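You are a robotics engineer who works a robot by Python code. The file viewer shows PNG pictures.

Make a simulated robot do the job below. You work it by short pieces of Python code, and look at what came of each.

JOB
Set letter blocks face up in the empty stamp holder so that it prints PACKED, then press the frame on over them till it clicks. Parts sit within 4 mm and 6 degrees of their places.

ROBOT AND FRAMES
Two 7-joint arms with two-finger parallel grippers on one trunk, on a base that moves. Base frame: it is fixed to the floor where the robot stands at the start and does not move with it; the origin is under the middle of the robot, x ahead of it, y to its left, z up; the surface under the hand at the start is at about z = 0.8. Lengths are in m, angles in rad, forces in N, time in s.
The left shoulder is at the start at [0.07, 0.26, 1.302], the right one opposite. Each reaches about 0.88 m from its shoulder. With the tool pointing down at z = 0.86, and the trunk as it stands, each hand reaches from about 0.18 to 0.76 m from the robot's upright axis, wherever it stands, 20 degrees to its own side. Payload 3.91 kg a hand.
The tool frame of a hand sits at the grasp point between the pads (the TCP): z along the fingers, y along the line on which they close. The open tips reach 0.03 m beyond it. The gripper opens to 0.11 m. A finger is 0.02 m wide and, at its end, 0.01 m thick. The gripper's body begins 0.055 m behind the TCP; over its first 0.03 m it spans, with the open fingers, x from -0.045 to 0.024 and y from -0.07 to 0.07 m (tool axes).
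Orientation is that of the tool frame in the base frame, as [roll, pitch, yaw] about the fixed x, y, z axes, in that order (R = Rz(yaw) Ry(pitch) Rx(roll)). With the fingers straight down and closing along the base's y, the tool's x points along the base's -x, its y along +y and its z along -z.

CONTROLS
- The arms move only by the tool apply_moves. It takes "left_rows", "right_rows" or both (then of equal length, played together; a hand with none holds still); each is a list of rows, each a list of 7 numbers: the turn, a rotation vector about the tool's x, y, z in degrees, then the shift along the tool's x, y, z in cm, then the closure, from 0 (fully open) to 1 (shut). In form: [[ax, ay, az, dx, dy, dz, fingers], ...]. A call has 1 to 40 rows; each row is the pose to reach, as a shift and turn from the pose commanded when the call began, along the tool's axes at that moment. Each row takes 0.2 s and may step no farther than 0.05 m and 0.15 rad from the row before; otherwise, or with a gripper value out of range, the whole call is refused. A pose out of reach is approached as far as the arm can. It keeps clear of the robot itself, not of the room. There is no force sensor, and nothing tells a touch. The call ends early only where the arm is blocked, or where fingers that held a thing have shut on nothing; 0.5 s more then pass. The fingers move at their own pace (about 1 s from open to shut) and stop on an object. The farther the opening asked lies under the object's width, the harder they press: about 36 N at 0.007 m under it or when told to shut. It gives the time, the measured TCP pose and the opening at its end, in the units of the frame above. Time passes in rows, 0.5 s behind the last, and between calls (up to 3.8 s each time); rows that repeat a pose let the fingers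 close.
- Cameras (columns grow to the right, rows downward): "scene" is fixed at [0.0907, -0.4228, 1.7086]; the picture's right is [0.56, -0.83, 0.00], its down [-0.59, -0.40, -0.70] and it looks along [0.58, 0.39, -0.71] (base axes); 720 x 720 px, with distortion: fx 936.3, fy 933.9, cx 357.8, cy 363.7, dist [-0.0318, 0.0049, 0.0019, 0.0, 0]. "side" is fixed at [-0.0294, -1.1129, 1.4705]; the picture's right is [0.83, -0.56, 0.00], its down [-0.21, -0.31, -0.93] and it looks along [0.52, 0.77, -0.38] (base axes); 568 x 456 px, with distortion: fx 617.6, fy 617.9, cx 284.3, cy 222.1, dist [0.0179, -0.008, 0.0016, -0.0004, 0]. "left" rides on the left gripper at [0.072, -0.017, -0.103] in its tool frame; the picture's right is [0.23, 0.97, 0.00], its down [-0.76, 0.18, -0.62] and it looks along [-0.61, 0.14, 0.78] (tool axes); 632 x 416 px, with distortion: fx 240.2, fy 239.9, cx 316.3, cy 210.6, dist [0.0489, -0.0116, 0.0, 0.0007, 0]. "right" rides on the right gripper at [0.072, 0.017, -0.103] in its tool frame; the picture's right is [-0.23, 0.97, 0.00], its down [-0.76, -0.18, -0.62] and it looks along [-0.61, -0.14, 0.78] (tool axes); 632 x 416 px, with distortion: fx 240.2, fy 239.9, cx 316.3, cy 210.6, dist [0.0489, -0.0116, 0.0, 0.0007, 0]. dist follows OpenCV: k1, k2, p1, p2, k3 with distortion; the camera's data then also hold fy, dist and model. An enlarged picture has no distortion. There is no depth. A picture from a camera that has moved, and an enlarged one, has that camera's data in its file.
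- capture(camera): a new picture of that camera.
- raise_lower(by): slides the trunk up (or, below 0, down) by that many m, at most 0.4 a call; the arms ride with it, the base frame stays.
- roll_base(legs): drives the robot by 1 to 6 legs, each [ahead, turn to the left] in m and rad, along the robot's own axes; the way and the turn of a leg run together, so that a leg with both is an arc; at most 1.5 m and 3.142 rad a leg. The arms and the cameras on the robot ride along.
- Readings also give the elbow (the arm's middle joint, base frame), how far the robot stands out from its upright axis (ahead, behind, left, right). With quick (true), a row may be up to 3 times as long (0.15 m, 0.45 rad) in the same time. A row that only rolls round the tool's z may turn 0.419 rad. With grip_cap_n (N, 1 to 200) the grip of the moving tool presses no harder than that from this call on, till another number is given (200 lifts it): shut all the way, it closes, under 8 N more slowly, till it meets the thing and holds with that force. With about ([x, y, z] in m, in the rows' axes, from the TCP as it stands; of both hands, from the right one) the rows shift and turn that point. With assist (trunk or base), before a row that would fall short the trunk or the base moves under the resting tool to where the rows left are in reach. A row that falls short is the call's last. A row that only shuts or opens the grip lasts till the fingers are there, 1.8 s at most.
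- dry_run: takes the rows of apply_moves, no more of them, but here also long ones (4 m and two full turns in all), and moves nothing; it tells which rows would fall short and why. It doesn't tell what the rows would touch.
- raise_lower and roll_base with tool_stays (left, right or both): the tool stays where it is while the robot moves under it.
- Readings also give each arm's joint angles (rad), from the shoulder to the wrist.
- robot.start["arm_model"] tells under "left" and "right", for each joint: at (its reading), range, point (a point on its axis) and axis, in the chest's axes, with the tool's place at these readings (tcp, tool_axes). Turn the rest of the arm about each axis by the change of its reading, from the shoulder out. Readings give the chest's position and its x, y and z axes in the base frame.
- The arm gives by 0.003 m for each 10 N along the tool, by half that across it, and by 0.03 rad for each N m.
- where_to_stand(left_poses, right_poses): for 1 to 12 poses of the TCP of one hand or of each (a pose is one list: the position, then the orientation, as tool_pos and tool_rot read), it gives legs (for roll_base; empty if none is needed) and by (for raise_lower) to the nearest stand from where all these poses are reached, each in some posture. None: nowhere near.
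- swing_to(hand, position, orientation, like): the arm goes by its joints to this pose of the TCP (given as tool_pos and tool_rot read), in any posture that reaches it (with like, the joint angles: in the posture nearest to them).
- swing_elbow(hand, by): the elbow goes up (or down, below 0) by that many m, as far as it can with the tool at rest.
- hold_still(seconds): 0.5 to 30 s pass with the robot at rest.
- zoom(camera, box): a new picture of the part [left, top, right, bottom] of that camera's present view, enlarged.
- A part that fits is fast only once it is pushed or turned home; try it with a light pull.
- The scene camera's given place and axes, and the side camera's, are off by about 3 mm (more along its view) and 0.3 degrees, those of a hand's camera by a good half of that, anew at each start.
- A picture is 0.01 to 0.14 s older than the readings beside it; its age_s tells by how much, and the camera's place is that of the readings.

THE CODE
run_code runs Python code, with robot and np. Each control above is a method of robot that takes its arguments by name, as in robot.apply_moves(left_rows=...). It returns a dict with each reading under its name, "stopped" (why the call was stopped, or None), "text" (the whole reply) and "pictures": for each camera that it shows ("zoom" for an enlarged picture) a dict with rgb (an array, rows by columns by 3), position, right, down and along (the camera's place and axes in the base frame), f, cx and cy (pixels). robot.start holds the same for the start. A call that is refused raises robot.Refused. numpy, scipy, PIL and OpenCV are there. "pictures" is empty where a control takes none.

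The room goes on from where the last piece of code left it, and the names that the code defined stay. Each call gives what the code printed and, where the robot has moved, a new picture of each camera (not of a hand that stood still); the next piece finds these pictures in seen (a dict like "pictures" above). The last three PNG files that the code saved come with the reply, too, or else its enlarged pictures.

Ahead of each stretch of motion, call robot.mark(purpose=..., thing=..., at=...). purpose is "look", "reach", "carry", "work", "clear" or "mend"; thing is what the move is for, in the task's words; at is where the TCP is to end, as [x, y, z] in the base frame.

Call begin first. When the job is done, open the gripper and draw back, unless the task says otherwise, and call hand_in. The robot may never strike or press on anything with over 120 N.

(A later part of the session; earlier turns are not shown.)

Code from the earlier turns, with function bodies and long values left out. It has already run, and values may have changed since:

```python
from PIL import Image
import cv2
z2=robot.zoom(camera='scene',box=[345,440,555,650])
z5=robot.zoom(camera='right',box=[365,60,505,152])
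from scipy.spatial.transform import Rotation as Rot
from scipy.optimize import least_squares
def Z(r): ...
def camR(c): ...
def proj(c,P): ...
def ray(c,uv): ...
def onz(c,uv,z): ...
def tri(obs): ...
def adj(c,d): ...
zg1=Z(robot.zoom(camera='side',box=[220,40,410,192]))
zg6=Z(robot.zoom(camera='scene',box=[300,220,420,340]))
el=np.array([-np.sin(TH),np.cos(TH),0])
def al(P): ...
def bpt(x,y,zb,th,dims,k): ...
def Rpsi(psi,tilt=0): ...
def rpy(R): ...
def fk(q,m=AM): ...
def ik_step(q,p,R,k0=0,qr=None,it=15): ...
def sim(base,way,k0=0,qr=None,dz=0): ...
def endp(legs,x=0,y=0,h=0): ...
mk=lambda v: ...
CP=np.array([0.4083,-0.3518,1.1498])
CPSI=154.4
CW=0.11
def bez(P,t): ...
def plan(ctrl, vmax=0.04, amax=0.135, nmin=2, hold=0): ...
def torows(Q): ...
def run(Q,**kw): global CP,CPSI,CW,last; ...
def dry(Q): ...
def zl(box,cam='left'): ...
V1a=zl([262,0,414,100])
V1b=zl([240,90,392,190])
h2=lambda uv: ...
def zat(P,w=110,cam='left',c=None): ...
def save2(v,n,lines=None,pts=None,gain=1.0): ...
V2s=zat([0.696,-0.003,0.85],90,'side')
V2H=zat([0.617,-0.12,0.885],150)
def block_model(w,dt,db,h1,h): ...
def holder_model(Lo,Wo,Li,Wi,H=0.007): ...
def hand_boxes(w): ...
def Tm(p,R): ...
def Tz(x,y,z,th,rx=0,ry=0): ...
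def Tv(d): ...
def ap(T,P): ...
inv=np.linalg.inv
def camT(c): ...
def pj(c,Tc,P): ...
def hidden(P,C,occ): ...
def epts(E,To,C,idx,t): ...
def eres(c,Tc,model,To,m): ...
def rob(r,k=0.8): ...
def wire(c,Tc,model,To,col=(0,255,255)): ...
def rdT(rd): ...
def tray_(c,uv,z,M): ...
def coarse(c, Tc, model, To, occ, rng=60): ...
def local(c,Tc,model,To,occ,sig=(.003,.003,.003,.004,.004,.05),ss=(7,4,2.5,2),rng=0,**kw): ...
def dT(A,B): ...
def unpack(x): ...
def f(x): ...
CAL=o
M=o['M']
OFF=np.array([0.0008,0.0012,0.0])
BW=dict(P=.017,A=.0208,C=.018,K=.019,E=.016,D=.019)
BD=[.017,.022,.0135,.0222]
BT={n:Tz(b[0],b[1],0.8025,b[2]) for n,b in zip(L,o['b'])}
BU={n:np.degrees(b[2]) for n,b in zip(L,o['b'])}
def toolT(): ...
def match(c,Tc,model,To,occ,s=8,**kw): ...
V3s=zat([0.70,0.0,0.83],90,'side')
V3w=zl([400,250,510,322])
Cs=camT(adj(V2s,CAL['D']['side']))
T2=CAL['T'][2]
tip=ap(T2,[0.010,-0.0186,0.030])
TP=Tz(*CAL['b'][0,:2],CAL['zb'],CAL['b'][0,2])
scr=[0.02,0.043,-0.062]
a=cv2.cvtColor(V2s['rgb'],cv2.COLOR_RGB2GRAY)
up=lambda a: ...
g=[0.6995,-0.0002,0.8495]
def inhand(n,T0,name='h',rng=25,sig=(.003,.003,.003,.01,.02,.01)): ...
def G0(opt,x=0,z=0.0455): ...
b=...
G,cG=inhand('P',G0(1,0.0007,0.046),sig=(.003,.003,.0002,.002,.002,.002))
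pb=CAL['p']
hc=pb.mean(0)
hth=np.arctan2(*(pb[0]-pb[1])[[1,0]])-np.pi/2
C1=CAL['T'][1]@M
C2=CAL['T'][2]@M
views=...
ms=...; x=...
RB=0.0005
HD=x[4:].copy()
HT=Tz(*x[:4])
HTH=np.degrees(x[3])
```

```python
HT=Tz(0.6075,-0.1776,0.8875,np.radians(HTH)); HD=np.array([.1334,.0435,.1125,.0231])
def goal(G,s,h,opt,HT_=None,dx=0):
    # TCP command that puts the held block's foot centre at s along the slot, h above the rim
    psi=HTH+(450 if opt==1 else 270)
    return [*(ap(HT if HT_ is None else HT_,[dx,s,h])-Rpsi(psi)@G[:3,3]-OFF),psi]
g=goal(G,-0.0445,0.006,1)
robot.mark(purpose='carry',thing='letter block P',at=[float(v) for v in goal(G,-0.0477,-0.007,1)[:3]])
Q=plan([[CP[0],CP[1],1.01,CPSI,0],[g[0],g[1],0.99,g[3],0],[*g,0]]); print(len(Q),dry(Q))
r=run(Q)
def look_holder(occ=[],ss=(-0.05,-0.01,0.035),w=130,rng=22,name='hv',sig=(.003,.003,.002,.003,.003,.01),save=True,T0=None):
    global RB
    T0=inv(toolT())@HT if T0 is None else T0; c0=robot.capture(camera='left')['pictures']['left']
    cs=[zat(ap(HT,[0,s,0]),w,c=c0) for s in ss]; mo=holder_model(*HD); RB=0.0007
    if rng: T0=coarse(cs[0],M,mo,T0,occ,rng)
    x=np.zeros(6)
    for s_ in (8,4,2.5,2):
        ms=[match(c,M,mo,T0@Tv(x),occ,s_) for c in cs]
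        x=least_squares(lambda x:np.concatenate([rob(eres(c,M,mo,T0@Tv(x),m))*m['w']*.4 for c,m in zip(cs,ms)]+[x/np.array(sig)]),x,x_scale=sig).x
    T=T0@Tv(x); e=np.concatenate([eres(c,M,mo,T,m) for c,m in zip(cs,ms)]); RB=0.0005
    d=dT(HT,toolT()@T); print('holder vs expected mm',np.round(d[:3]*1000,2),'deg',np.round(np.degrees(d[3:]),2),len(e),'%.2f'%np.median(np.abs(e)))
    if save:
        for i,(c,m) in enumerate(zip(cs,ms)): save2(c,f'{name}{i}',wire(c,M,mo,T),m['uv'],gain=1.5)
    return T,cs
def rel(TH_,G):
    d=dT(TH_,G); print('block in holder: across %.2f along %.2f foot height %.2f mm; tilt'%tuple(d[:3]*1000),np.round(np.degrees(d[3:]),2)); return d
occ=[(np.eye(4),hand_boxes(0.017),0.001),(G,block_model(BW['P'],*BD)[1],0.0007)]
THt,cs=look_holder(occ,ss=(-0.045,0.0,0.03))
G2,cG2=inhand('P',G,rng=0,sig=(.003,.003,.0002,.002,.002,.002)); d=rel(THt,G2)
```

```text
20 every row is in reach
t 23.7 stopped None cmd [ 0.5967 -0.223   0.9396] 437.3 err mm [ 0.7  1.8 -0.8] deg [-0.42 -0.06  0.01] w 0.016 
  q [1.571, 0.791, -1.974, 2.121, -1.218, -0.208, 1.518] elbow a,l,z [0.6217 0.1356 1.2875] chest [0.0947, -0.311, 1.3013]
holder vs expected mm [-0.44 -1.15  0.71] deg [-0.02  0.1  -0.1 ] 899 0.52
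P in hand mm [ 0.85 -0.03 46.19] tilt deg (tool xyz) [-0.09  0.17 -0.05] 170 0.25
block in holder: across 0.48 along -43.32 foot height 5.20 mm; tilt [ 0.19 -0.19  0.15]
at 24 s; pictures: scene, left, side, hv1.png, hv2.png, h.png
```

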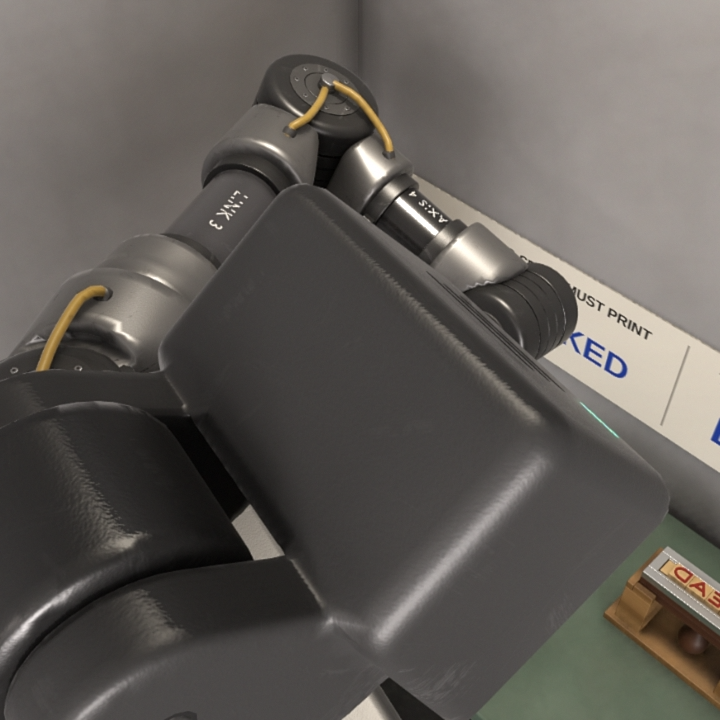

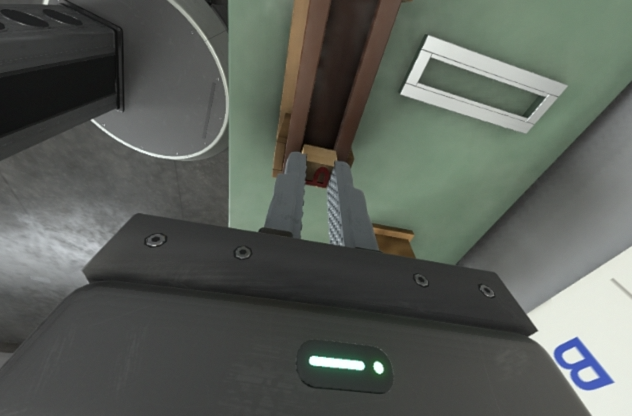

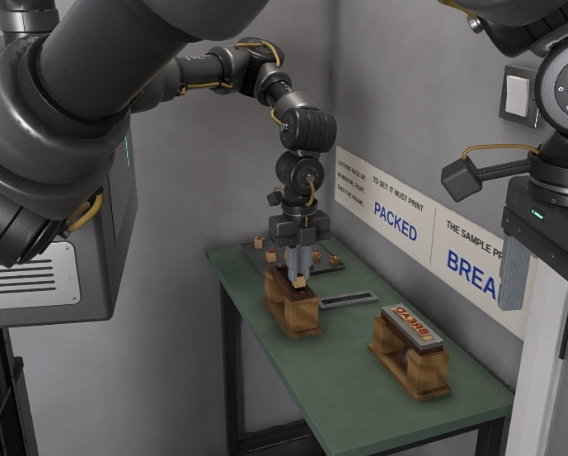

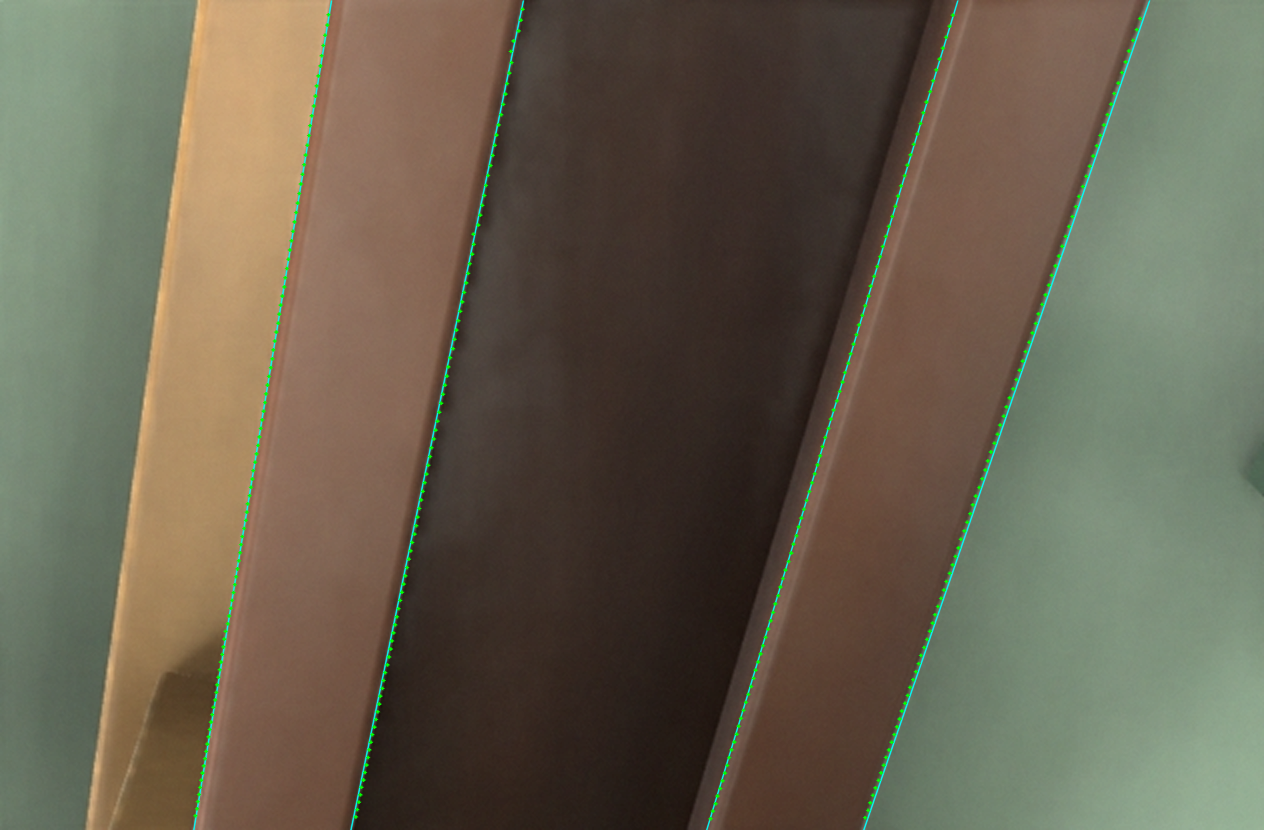

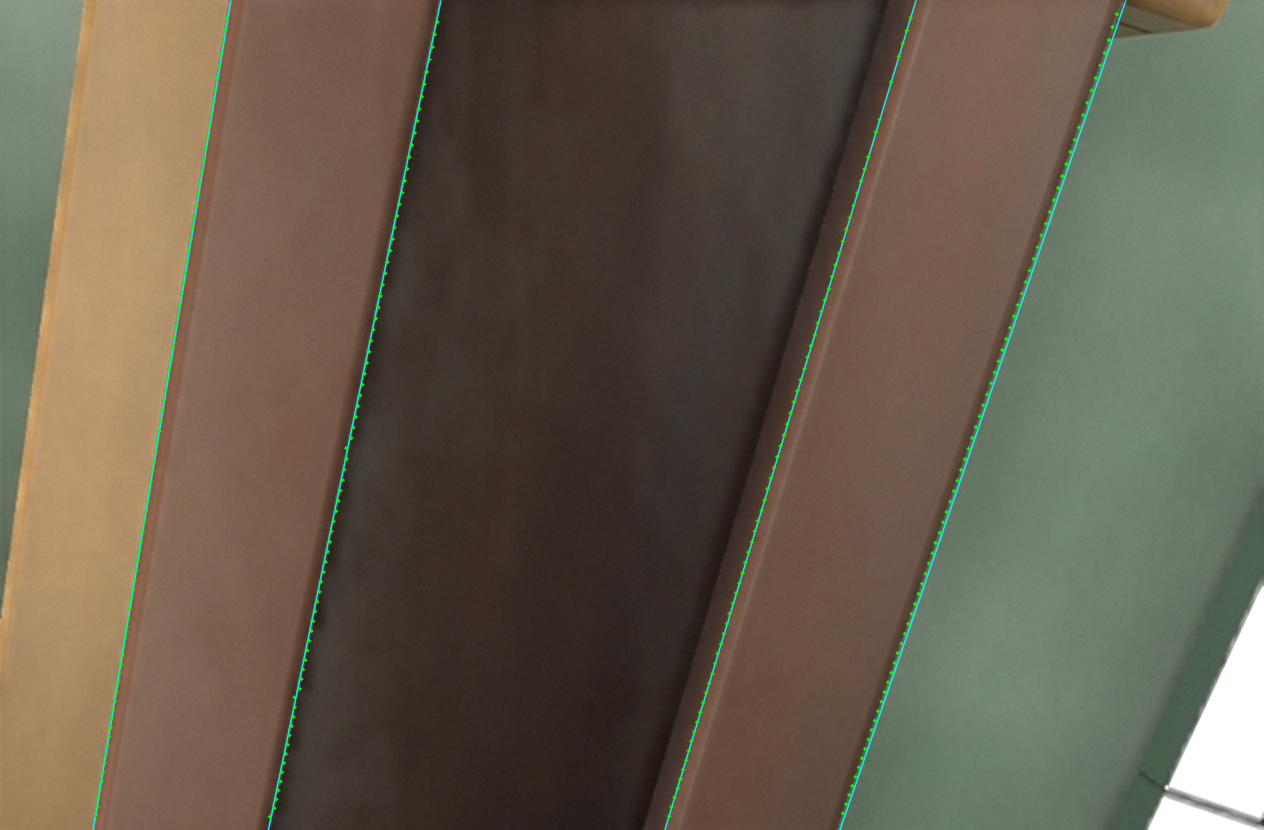

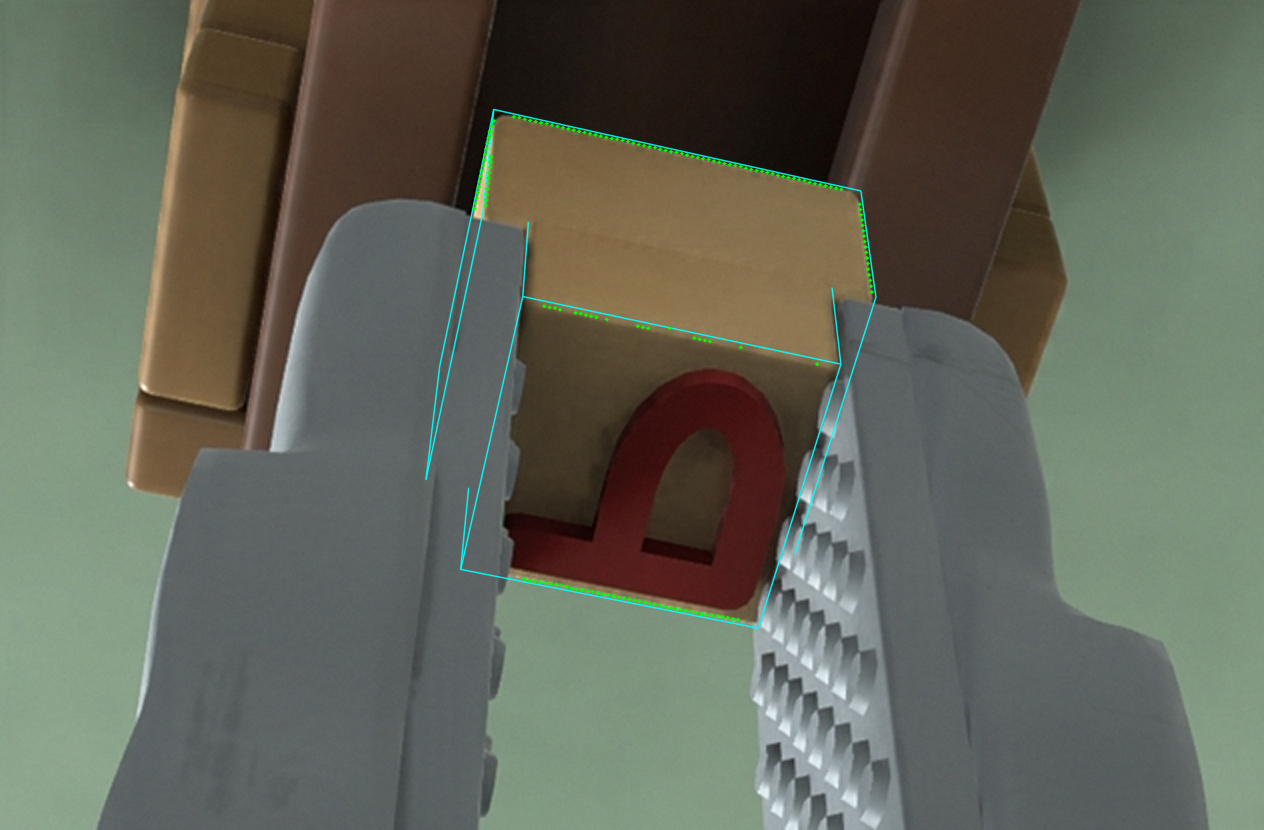

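```python
SC0=robot.capture(camera='side')['pictures']['side']
def side_fit(n,Trel,G=None,others=[],name='sv',s0=None,sig=(.002,.003,.0003,.003,.003,.003),w=0.017):
    global RB
    c=zat(ap(HT,[0,Trel[1,3]*.6 if s0 is None else s0,0.005]),80,'side',SC0); c['nored']=True
    mo=block_model(BW[n],*BD); hm=holder_model(*HD)
    oh=[] if G is None else [(HT@Trel@inv(G),hand_boxes(w),0.0005)]
    oo=[(HT@T,block_model(BW[k],*BD)[1],0.0002) for k,T in others]
    RB=0.0007; Th,mh=local(c,Cs,hm,HT,oh+oo+[(HT@Trel,mo[1],0.0015)],sig=(.002,.002,.002,.001,.001,.002),rng=8); RB=0.0005
    oh=[] if G is None else [(Th@Trel@inv(G),hand_boxes(w),0.0003)]
    oo=[(Th@T,block_model(BW[k],*BD)[1],0.0) for k,T in others]
    Tb,mb=local(c,Cs,mo,Th@Trel,oh+oo+[(Th,hm[1],0.0002)],sig=sig,ss=(5,3,2,1.5),step=2)
    print('side:',end=' '); d=rel(Th,Tb); save2(c,name,wire(c,Cs,hm,Th)+wire(c,Cs,mo,Tb,(255,255,0)),gain=1.3); return d,c
ds,c=side_fit('P',inv(THt)@G2,G2)
```

```text
side: block in holder: across 0.89 along -42.11 foot height 5.22 mm; tilt [ 0.15 -0.2   0.11]
at 24 s; pictures: sv.png
```

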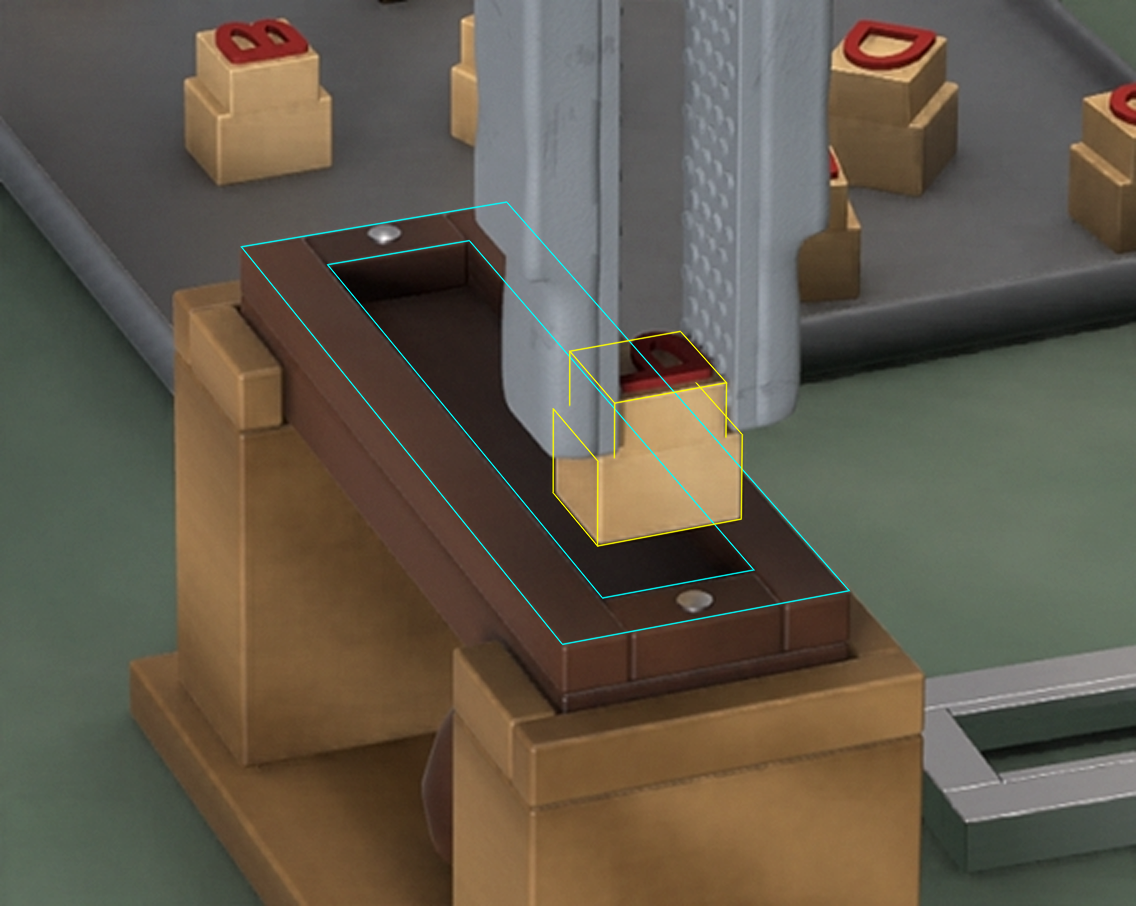

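```python
RH=HT[:3,:3]
def hp(dx,ds,dz,w=0.0,dpsi=0): return np.array([*(CP+RH@np.array([dx,ds,dz])/1000),CPSI+dpsi,w])
r=run([hp(-.5,-1,-2.5),hp(-.5,-1.8,-5.5),hp(-.5,-2.3,-8.5),hp(-.5,-3,-11),hp(-.5,-4.1,-11.9),hp(-.5,-4.9,-12.1)])
def check(n,G,ss,others=[],w=0.017):
    T0=inv(toolT())@HT
    G2,_=inhand(n,G,rng=0,sig=(.003,.003,.0002,.002,.004,.002))
    occ=[(np.eye(4),hand_boxes(w),0.001),(G2,block_model(BW[n],*BD)[1],0.0007)]+[(T0@T,block_model(BW[k],*BD)[1],0.001) for k,T in others]
    THt,cs=look_holder(occ,ss=ss,save=False); d=rel(THt,G2)
    ds,c=side_fit(n,inv(THt)@G2,G2,others)
    v=np.array([.35,.81,-.47]); print('side, at the same across:',np.round((ds[:3]+v*(d[0]-ds[0])/v[0])*1000,2))
    return G2,THt,d,ds
G3,THt,d,ds=check('P',G2,(-0.045,0.0,0.03))
```

```text
t 25.1 stopped None cmd [ 0.5952 -0.2277  0.9275] 437.3 err mm [0.2 1.2 0.8] deg [-0.18  0.   -0.16] w 0.016 
  q [1.541, 0.771, -1.976, 2.101, -1.204, -0.232, 1.515] elbow a,l,z [0.6253 0.1297 1.2797] chest [0.0946, -0.3113, 1.3013]
P in hand mm [ 0.86  0.03 46.17] tilt deg (tool xyz) [-0.28  0.39 -0.08] 206 0.28
holder vs expected mm [-0.11  0.32  0.08] deg [-0.03  0.12  0.03] 888 0.51
block in holder: across -0.36 along -49.67 foot height -6.26 mm; tilt [ 0.42 -0.4   0.05]
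side: block in holder: across -0.03 along -46.18 foot height -6.16 mm; tilt [ 0.41 -0.4   0.05]
side, at the same across: [ -0.36 -46.92  -5.73]
at 25 s; pictures: scene, left, side, h.png, sv.png
```

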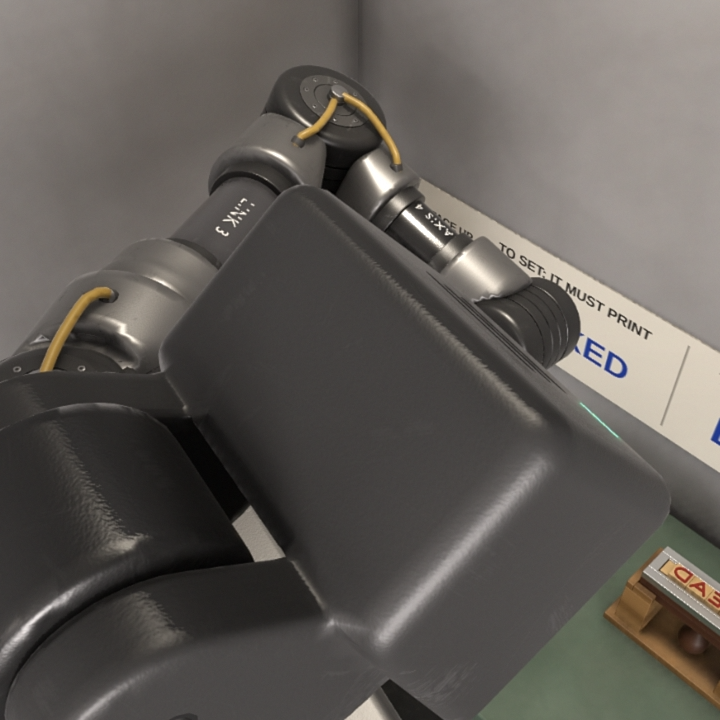

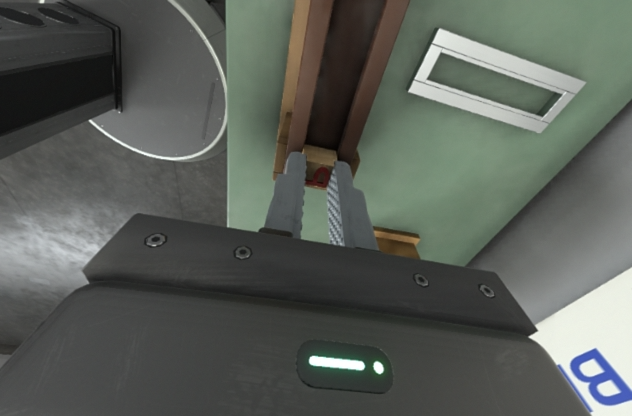

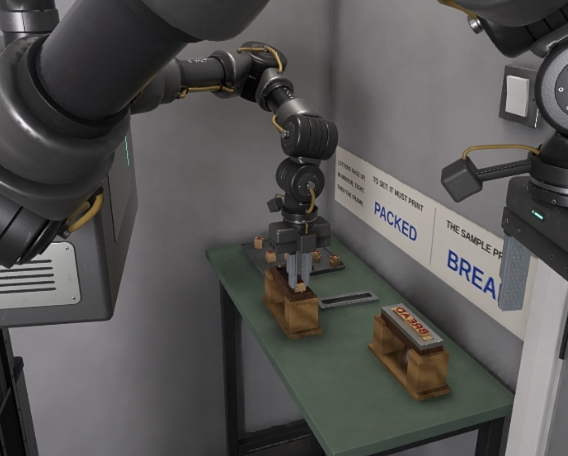

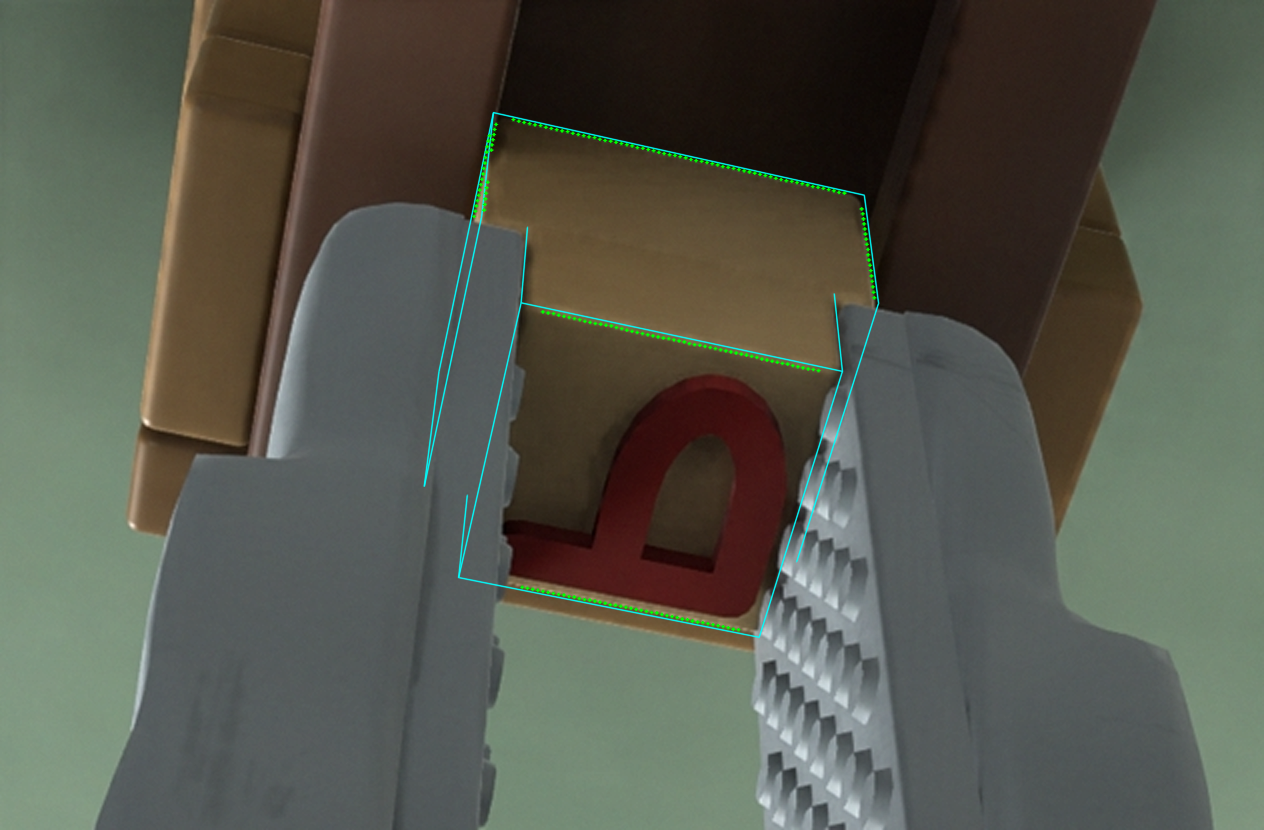

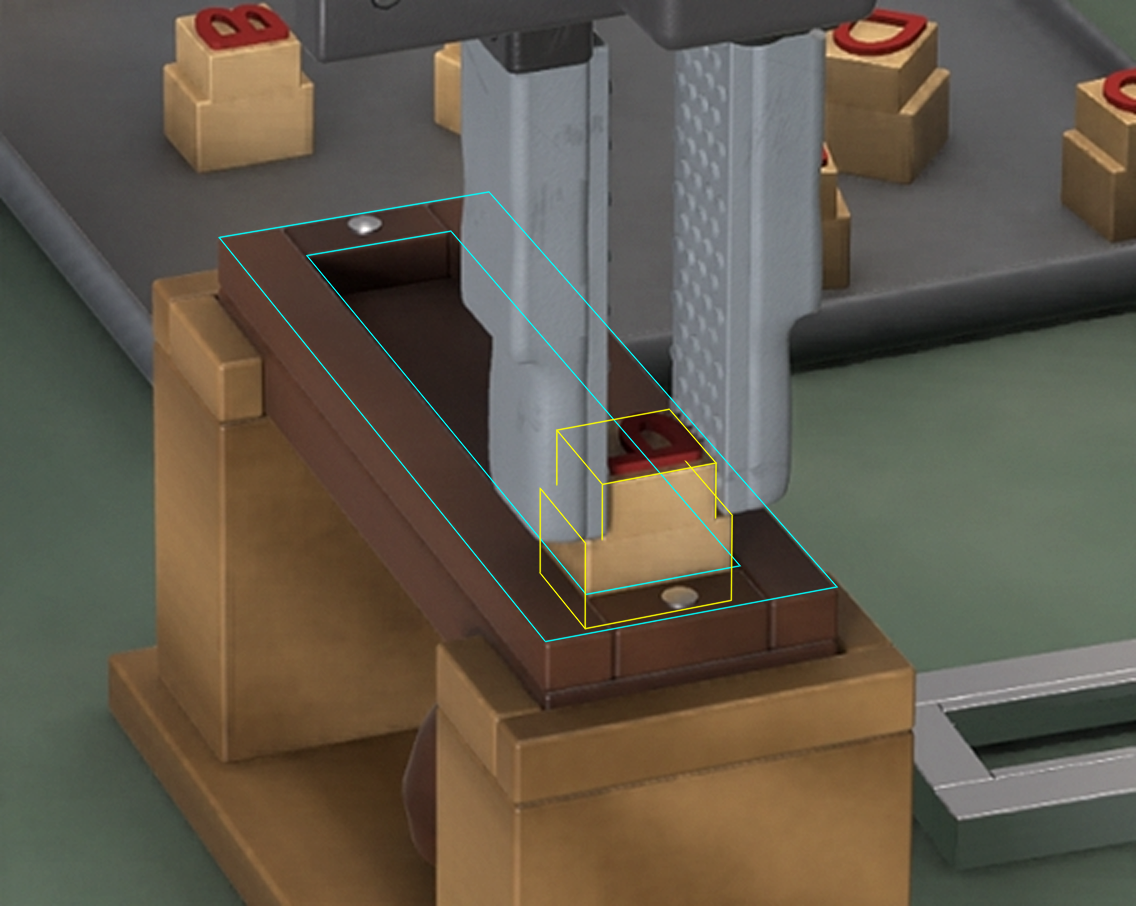

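```python
def sideview(): return zl([255,245,335,309],'side')
def shift(a,b,box):
    x0,y0,x1,y1=[int(v) for v in box]; m=8
    up=lambda a:cv2.resize(a,None,fx=8,fy=8,interpolation=cv2.INTER_CUBIC)
    R_=cv2.matchTemplate(up(b['rgb'][y0-m:y1+m,x0-m:x1+m]),up(a['rgb'][y0:y1,x0:x1]),cv2.TM_CCOEFF_NORMED); _,mv,_,l_=cv2.minMaxLoc(R_); return np.array(l_)/8-m,round(mv,2)
def sshift(a,b,p,hw=14):
    u,v=pj(a,Cs,ap(HT,p)); return shift(a,b,[u-hw,v-hw,u+hw,v+hw])
sa=sideview()
r=run([hp(0.1,-0.9,-0.3),hp(0.15,-1.7,-0.4)])
sb=sideview()
print('px per mm along',pj(sa,Cs,ap(HT,[0,.001,0]))-pj(sa,Cs,ap(HT,[0,0,0])),'across',pj(sa,Cs,ap(HT,[.001,0,0]))-pj(sa,Cs,ap(HT,[0,0,0])),'up',pj(sa,Cs,ap(HT,[0,0,.001]))-pj(sa,Cs,ap(HT,[0,0,0])))
print('ball',sshift(sa,sb,[0,.062,0]),'stand',sshift(sa,sb,[-.028,-.073,-.01]),'block',sshift(sa,sb,[0.008,-.055,.011]))
G3,THt,d,ds=check('P',G2,(-0.045,0.0,0.03))
```

```text
t 25.8 stopped None cmd [ 0.5949 -0.2294  0.9271] 437.3 err mm [0.9 2.6 1.1] deg [ 0.01 -0.21 -0.05] w 0.016 
  q [1.541, 0.766, -1.976, 2.1, -1.208, -0.23, 1.518] elbow a,l,z [0.6242 0.1299 1.2807] chest [0.0947, -0.3108, 1.3013]
px per mm along [-1.2574 -1.4885] across [ 3.2197 -0.5685] up [ 0.0104 -3.0846]
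ball (array([0., 0.]), 1.0) stand (array([0., 0.]), 1.0) block (array([1.625, 0.   ]), 0.99)
P in hand mm [ 0.88 -0.01 46.11] tilt deg (tool xyz) [-0.21  0.37 -0.07] 206 0.25
holder vs expected mm [-0.45  0.33 -0.47] deg [-0.08  0.12  0.02] 919 0.50
block in holder: across 0.09 along -51.35 foot height -6.10 mm; tilt [ 0.45 -0.33  0.05]
side: block in holder: across -1.35 along -50.49 foot height -6.11 mm; tilt [ 0.46 -0.33  0.05]
side, at the same across: [  0.09 -47.17  -8.04]
at 26 s; pictures: scene, side, h.png, sv.png
```

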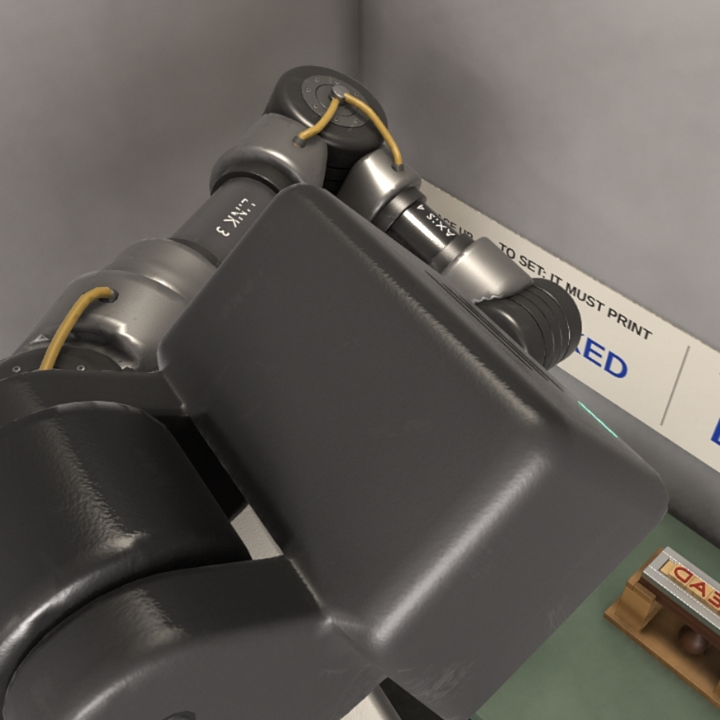

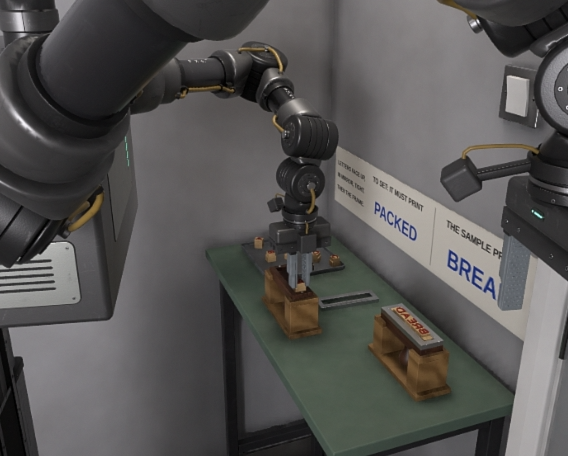

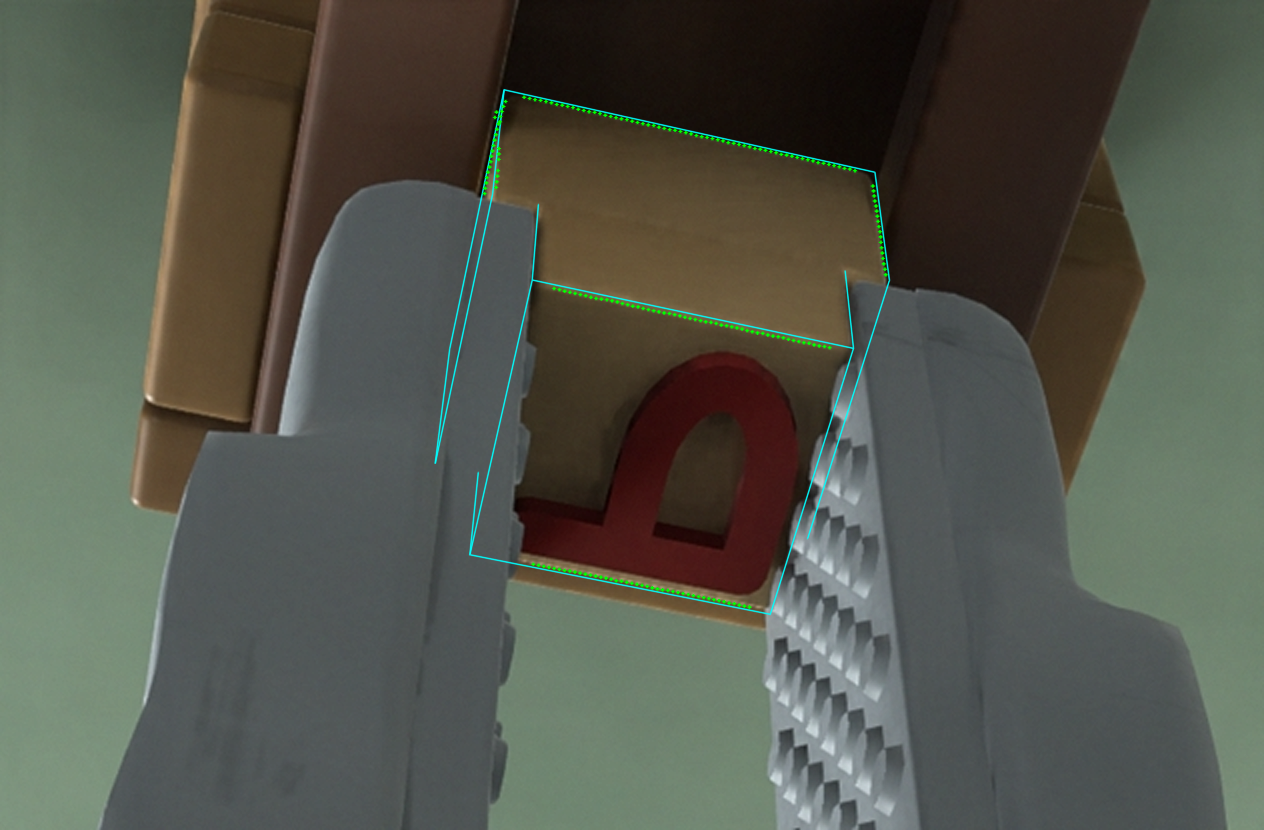

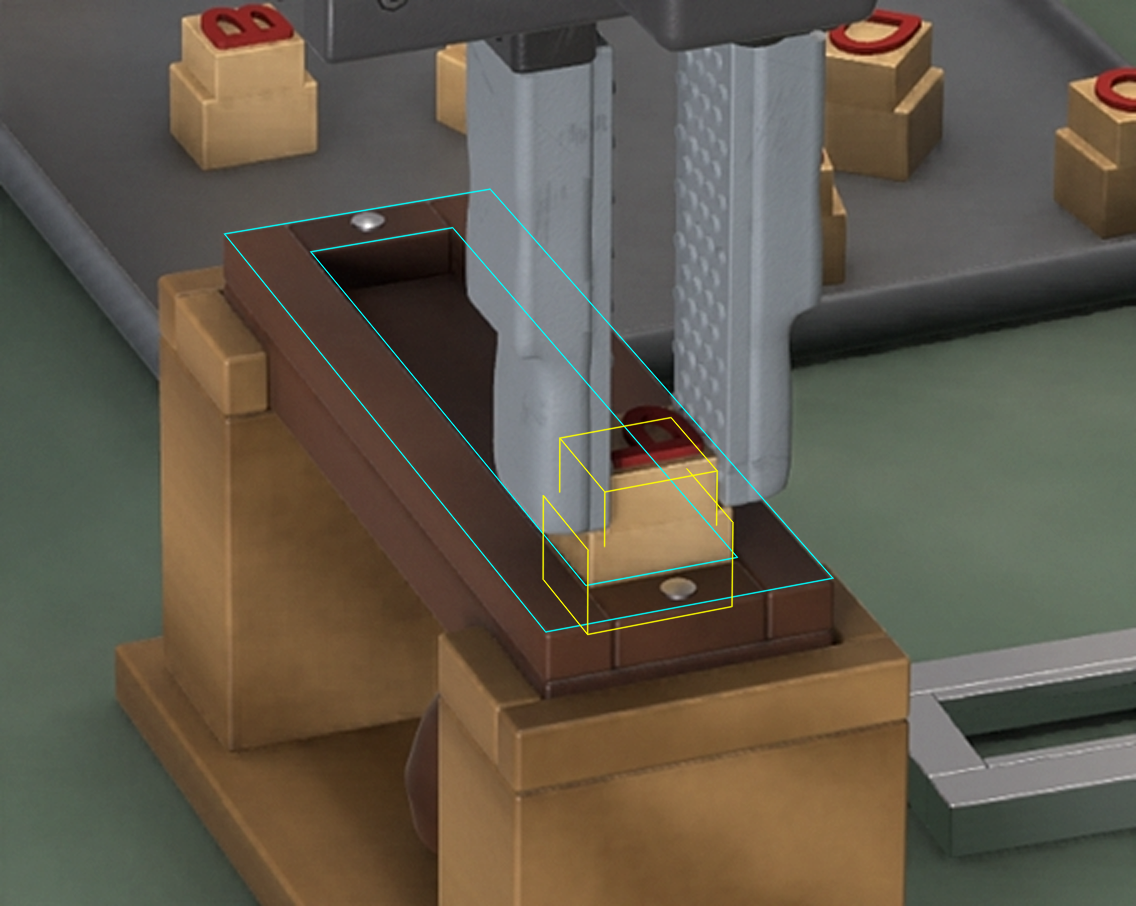

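```python
a=adj(zg6,CAL['D']['scene']); b=adj(zg1,CAL['D']['side']); d1=ray(a,(346,200)); d2=ray(b,(339,150))
t=np.linalg.solve(np.array([d1[:2],-d2[:2]]).T,(b['position']-a['position'])[:2]); print('corner',al(a['position']+t[0]*d1),'table corner',al(onz(a,(365,463),0.80)))
def release(ds=1.0,dz=0.5,up=22):
    robot.mark(purpose='clear',thing='letter block '+CUR,at=[float(v) for v in hp(0,ds,up)[:3]])
    return run([hp(0,ds*.6,dz*.6,0.027),hp(0,ds,dz,0.027),hp(0,ds,dz+.5,0.027),hp(0,ds,dz+1,0.027),hp(0,ds,8,0.027),hp(0,ds,up,0.027)])
def gpose(n,opt,xo):
    psi=BU[n]+(90 if opt==1 else -90); psi=(psi-225)%360+225
    p=BT[n][:3,3]-OFF-Rpsi(psi)@[xo,0,0]; return [p[0],p[1],0.8493,psi]
CUR='P'; r=release(1.2,0.6)
print(r['left_gripper_width'])
g=gpose('A',2,0.0015); print(g)
h=np.array(g[:3])-0.03*el+[0,0,0.04]
Q=plan([[CP[0],CP[1],0.99,CPSI-5,0.036],[h[0]-.02,h[1]-.08,0.99,g[3]+10,0.036],[*h,g[3],0.036]]); print(len(Q),dry(Q+[np.array([*g,0.036])]))
cP=zat(ap(HT,[0,-.05,0.005]),120); save2(cP,'p',gain=1.5); save2(sideview(),'ps',gain=1.3)
```

```text
corner [0.9159 0.3871 0.8498] table corner [0.8916 0.3543 0.8   ]
t 27.7 stopped None cmd [ 0.5952 -0.2282  0.9491] 437.3 err mm [ 1.5 -0.3  0.3] deg [ 0.09 -0.11 -0.05] w 0.0271 
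  q [1.588, 0.775, -1.957, 2.135, -1.248, -0.187, 1.552] elbow a,l,z [0.6227 0.1316 1.292 ] chest [0.0942, -0.3115, 1.3013]
0.0271
[np.float64(0.7303767086757149), np.float64(0.15310759596138537), 0.8493, np.float64(315.23762734041105)]
18 every row is in reach
at 28 s; pictures: scene, left, side, p.png, ps.png
```

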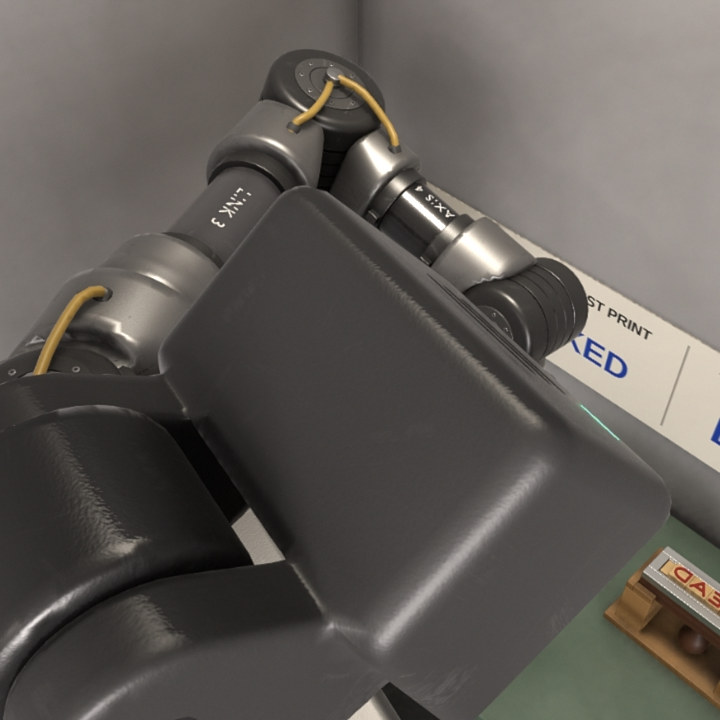

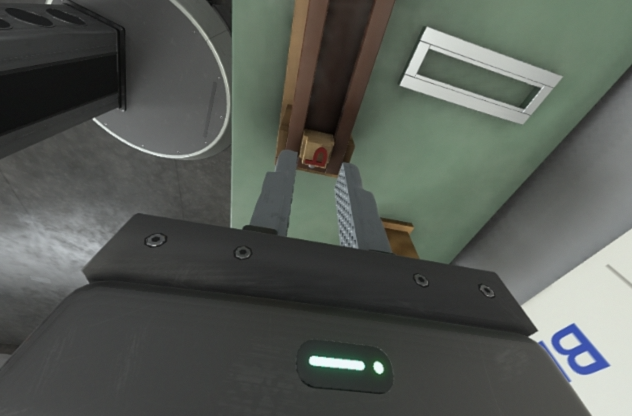

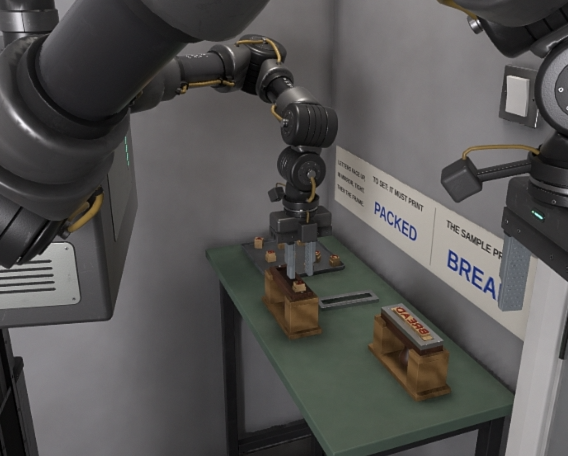

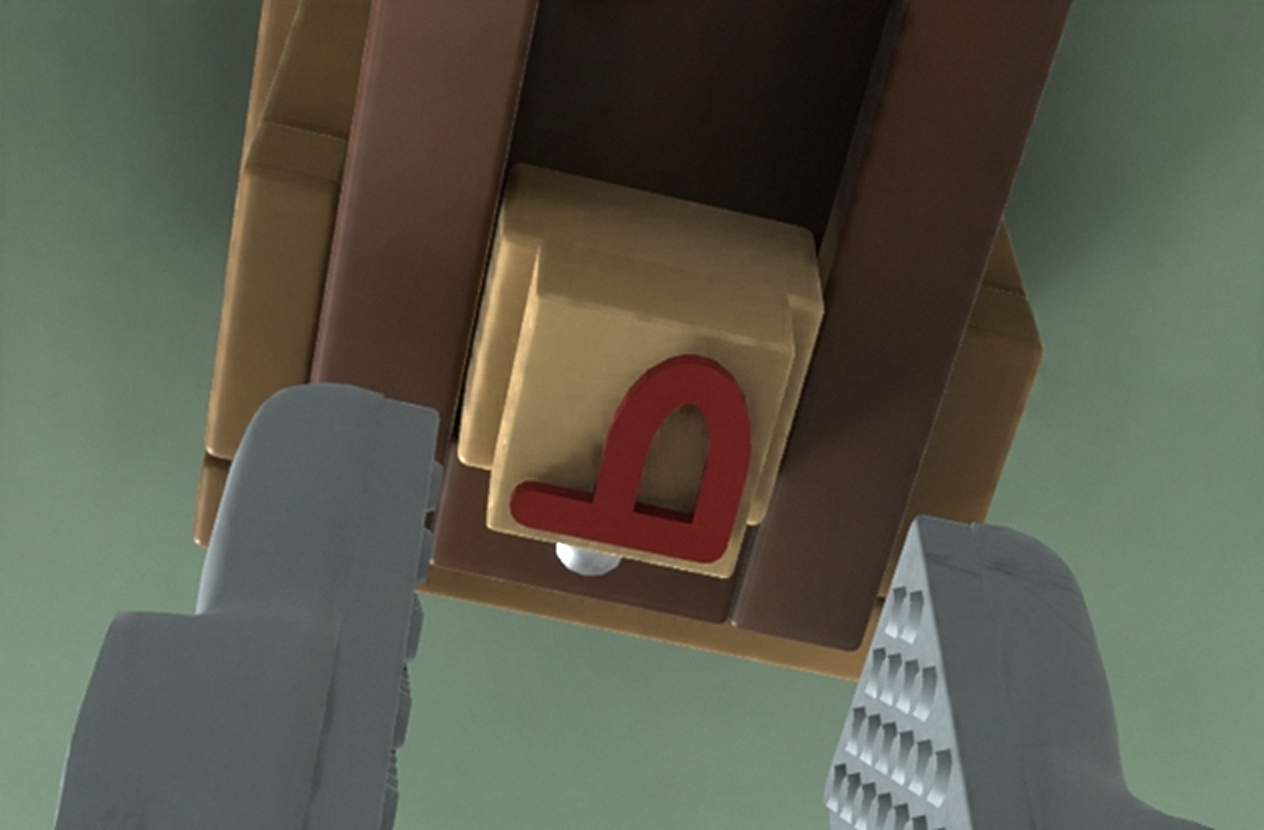

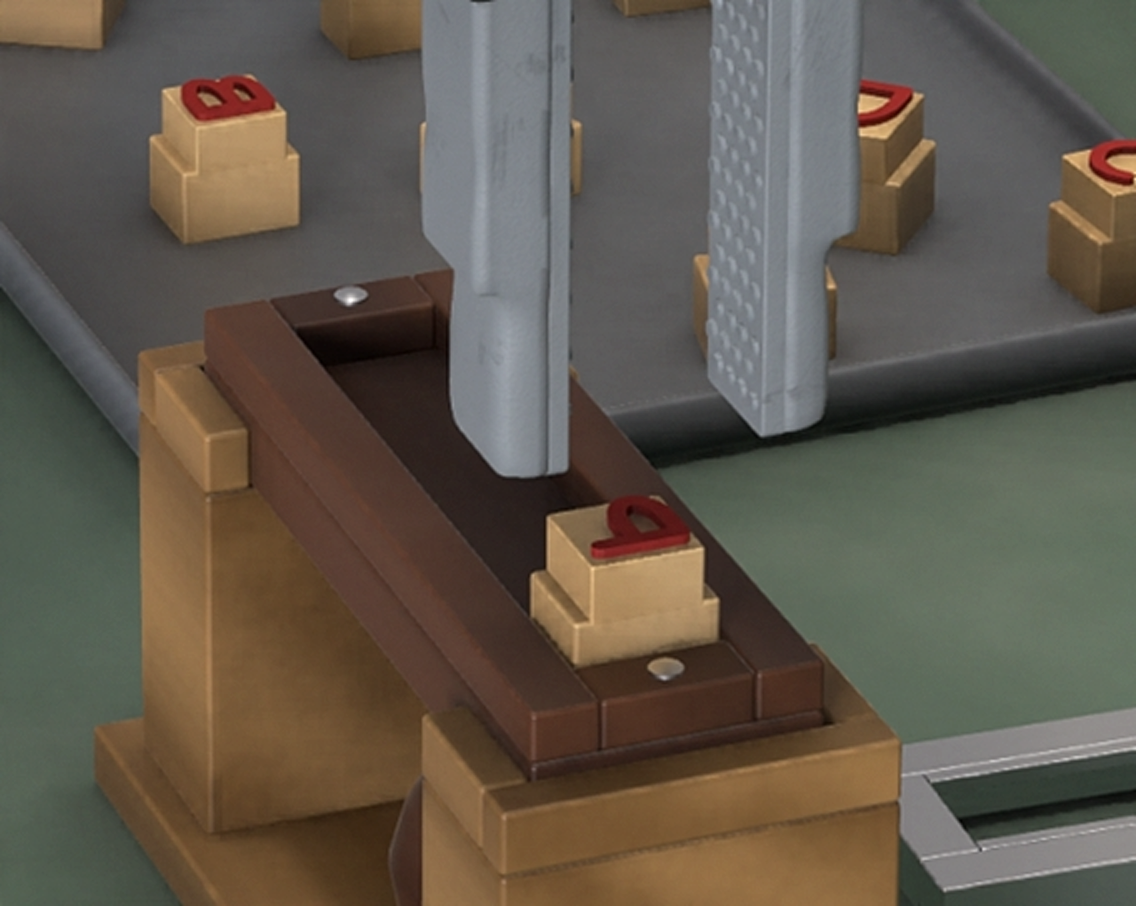

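```python
PL={'P':Tz(0,-0.047,-0.007,0)}
def look_set(ss,names,w=0.027,wz=120):
    T0=inv(toolT())@HT
    occ=[(np.eye(4),hand_boxes(w),0.0005)]+[(T0@T,block_model(BW[k],*BD)[1],0.001) for k,T in PL.items()]
    THt,cs=look_holder(occ,ss=ss,save=False,w=wz)
    for n in names:
        c=zat(ap(HT@PL[n],[0,0,.012]),115); c['nored']=True; mo=block_model(BW[n],*BD)
        oc=[(np.eye(4),hand_boxes(w),0.0),(THt,holder_model(*HD)[1],0.0001)]+[(THt@T,block_model(BW[k],*BD)[1],0.0) for k,T in PL.items() if k!=n]
        T,m=local(c,M,mo,THt@PL[n],oc,sig=(.002,.003,.00005,.001,.001,.02),rng=16,step=3); print(n,end=' '); rel(THt,T); PL[n]=inv(THt)@T
        save2(c,'set'+n,wire(c,M,mo,T,(255,255,0))+wire(c,M,holder_model(*HD),THt),gain=1.4)
    return THt
sc_=sideview(); print('block moved on release',sshift(sb,sc_,[0.003,-.055,.014]),'holder',sshift(sb,sc_,[0,.062,0]))
THt=look_set((-0.05,0.0,0.03),'P'); ds,c=side_fit('P',PL['P'])
VF2=zl([395,15,570,130]); VF2['T']=HT@inv(THt)
robot.mark(purpose='reach',thing='letter block A',at=[float(v) for v in g[:3]])
r=run(Q)
def look_block(n,name='b'):
    c=zat(ap(BT[n],[0,0,.012]),110); c['nored']=True; mo=block_model(BW[n],*BD)
    T,m=local(c,M,mo,inv(toolT())@BT[n],[(np.eye(4),hand_boxes(CW),0.0003)],rng=35,step=3,sig=(.003,.003,.001,.003,.003,.05))
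    W=toolT()@T; print(n,'vs expected mm',np.round((W-BT[n])[:3,3]*1000,2),'deg',np.round(np.degrees(dT(BT[n],W)[3:]),2),len(m['t']))
    save2(c,name,wire(c,M,mo,T),gain=1.5); return W
WA=look_block('A')
save2(zl([190,110,370,254],'side'),'as')
```

```text
block moved on release (array([-2.125,  6.25 ]), 0.99) holder (array([0., 0.]), 1.0)
holder vs expected mm [-1.26  2.39 -0.78] deg [-0.07  0.09 -0.02] 913 0.50
P block in holder: across -0.35 along -49.84 foot height -5.78 mm; tilt [-0.1   0.02  0.62]
side: block in holder: across -1.35 along -50.25 foot height -5.89 mm; tilt [-0.08  0.06  0.5 ]
t 31.8 stopped None cmd [0.7237 0.1239 0.8893] 315.2 err mm [1.9 1.4 0.5] deg [0.23 0.1  0.01] w 0.0363 
  q [1.581, 1.326, -2.203, 1.358, -0.963, 0.124, -1.834] elbow a,l,z [0.4805 0.284  1.2831] chest [0.0944, -0.3111, 1.3013]
A vs expected mm [-0.32 -3.17  0.67] deg [0.14 0.17 0.92] 279
at 32 s; pictures: scene, left, side, sv.png, b.png, as.png
```

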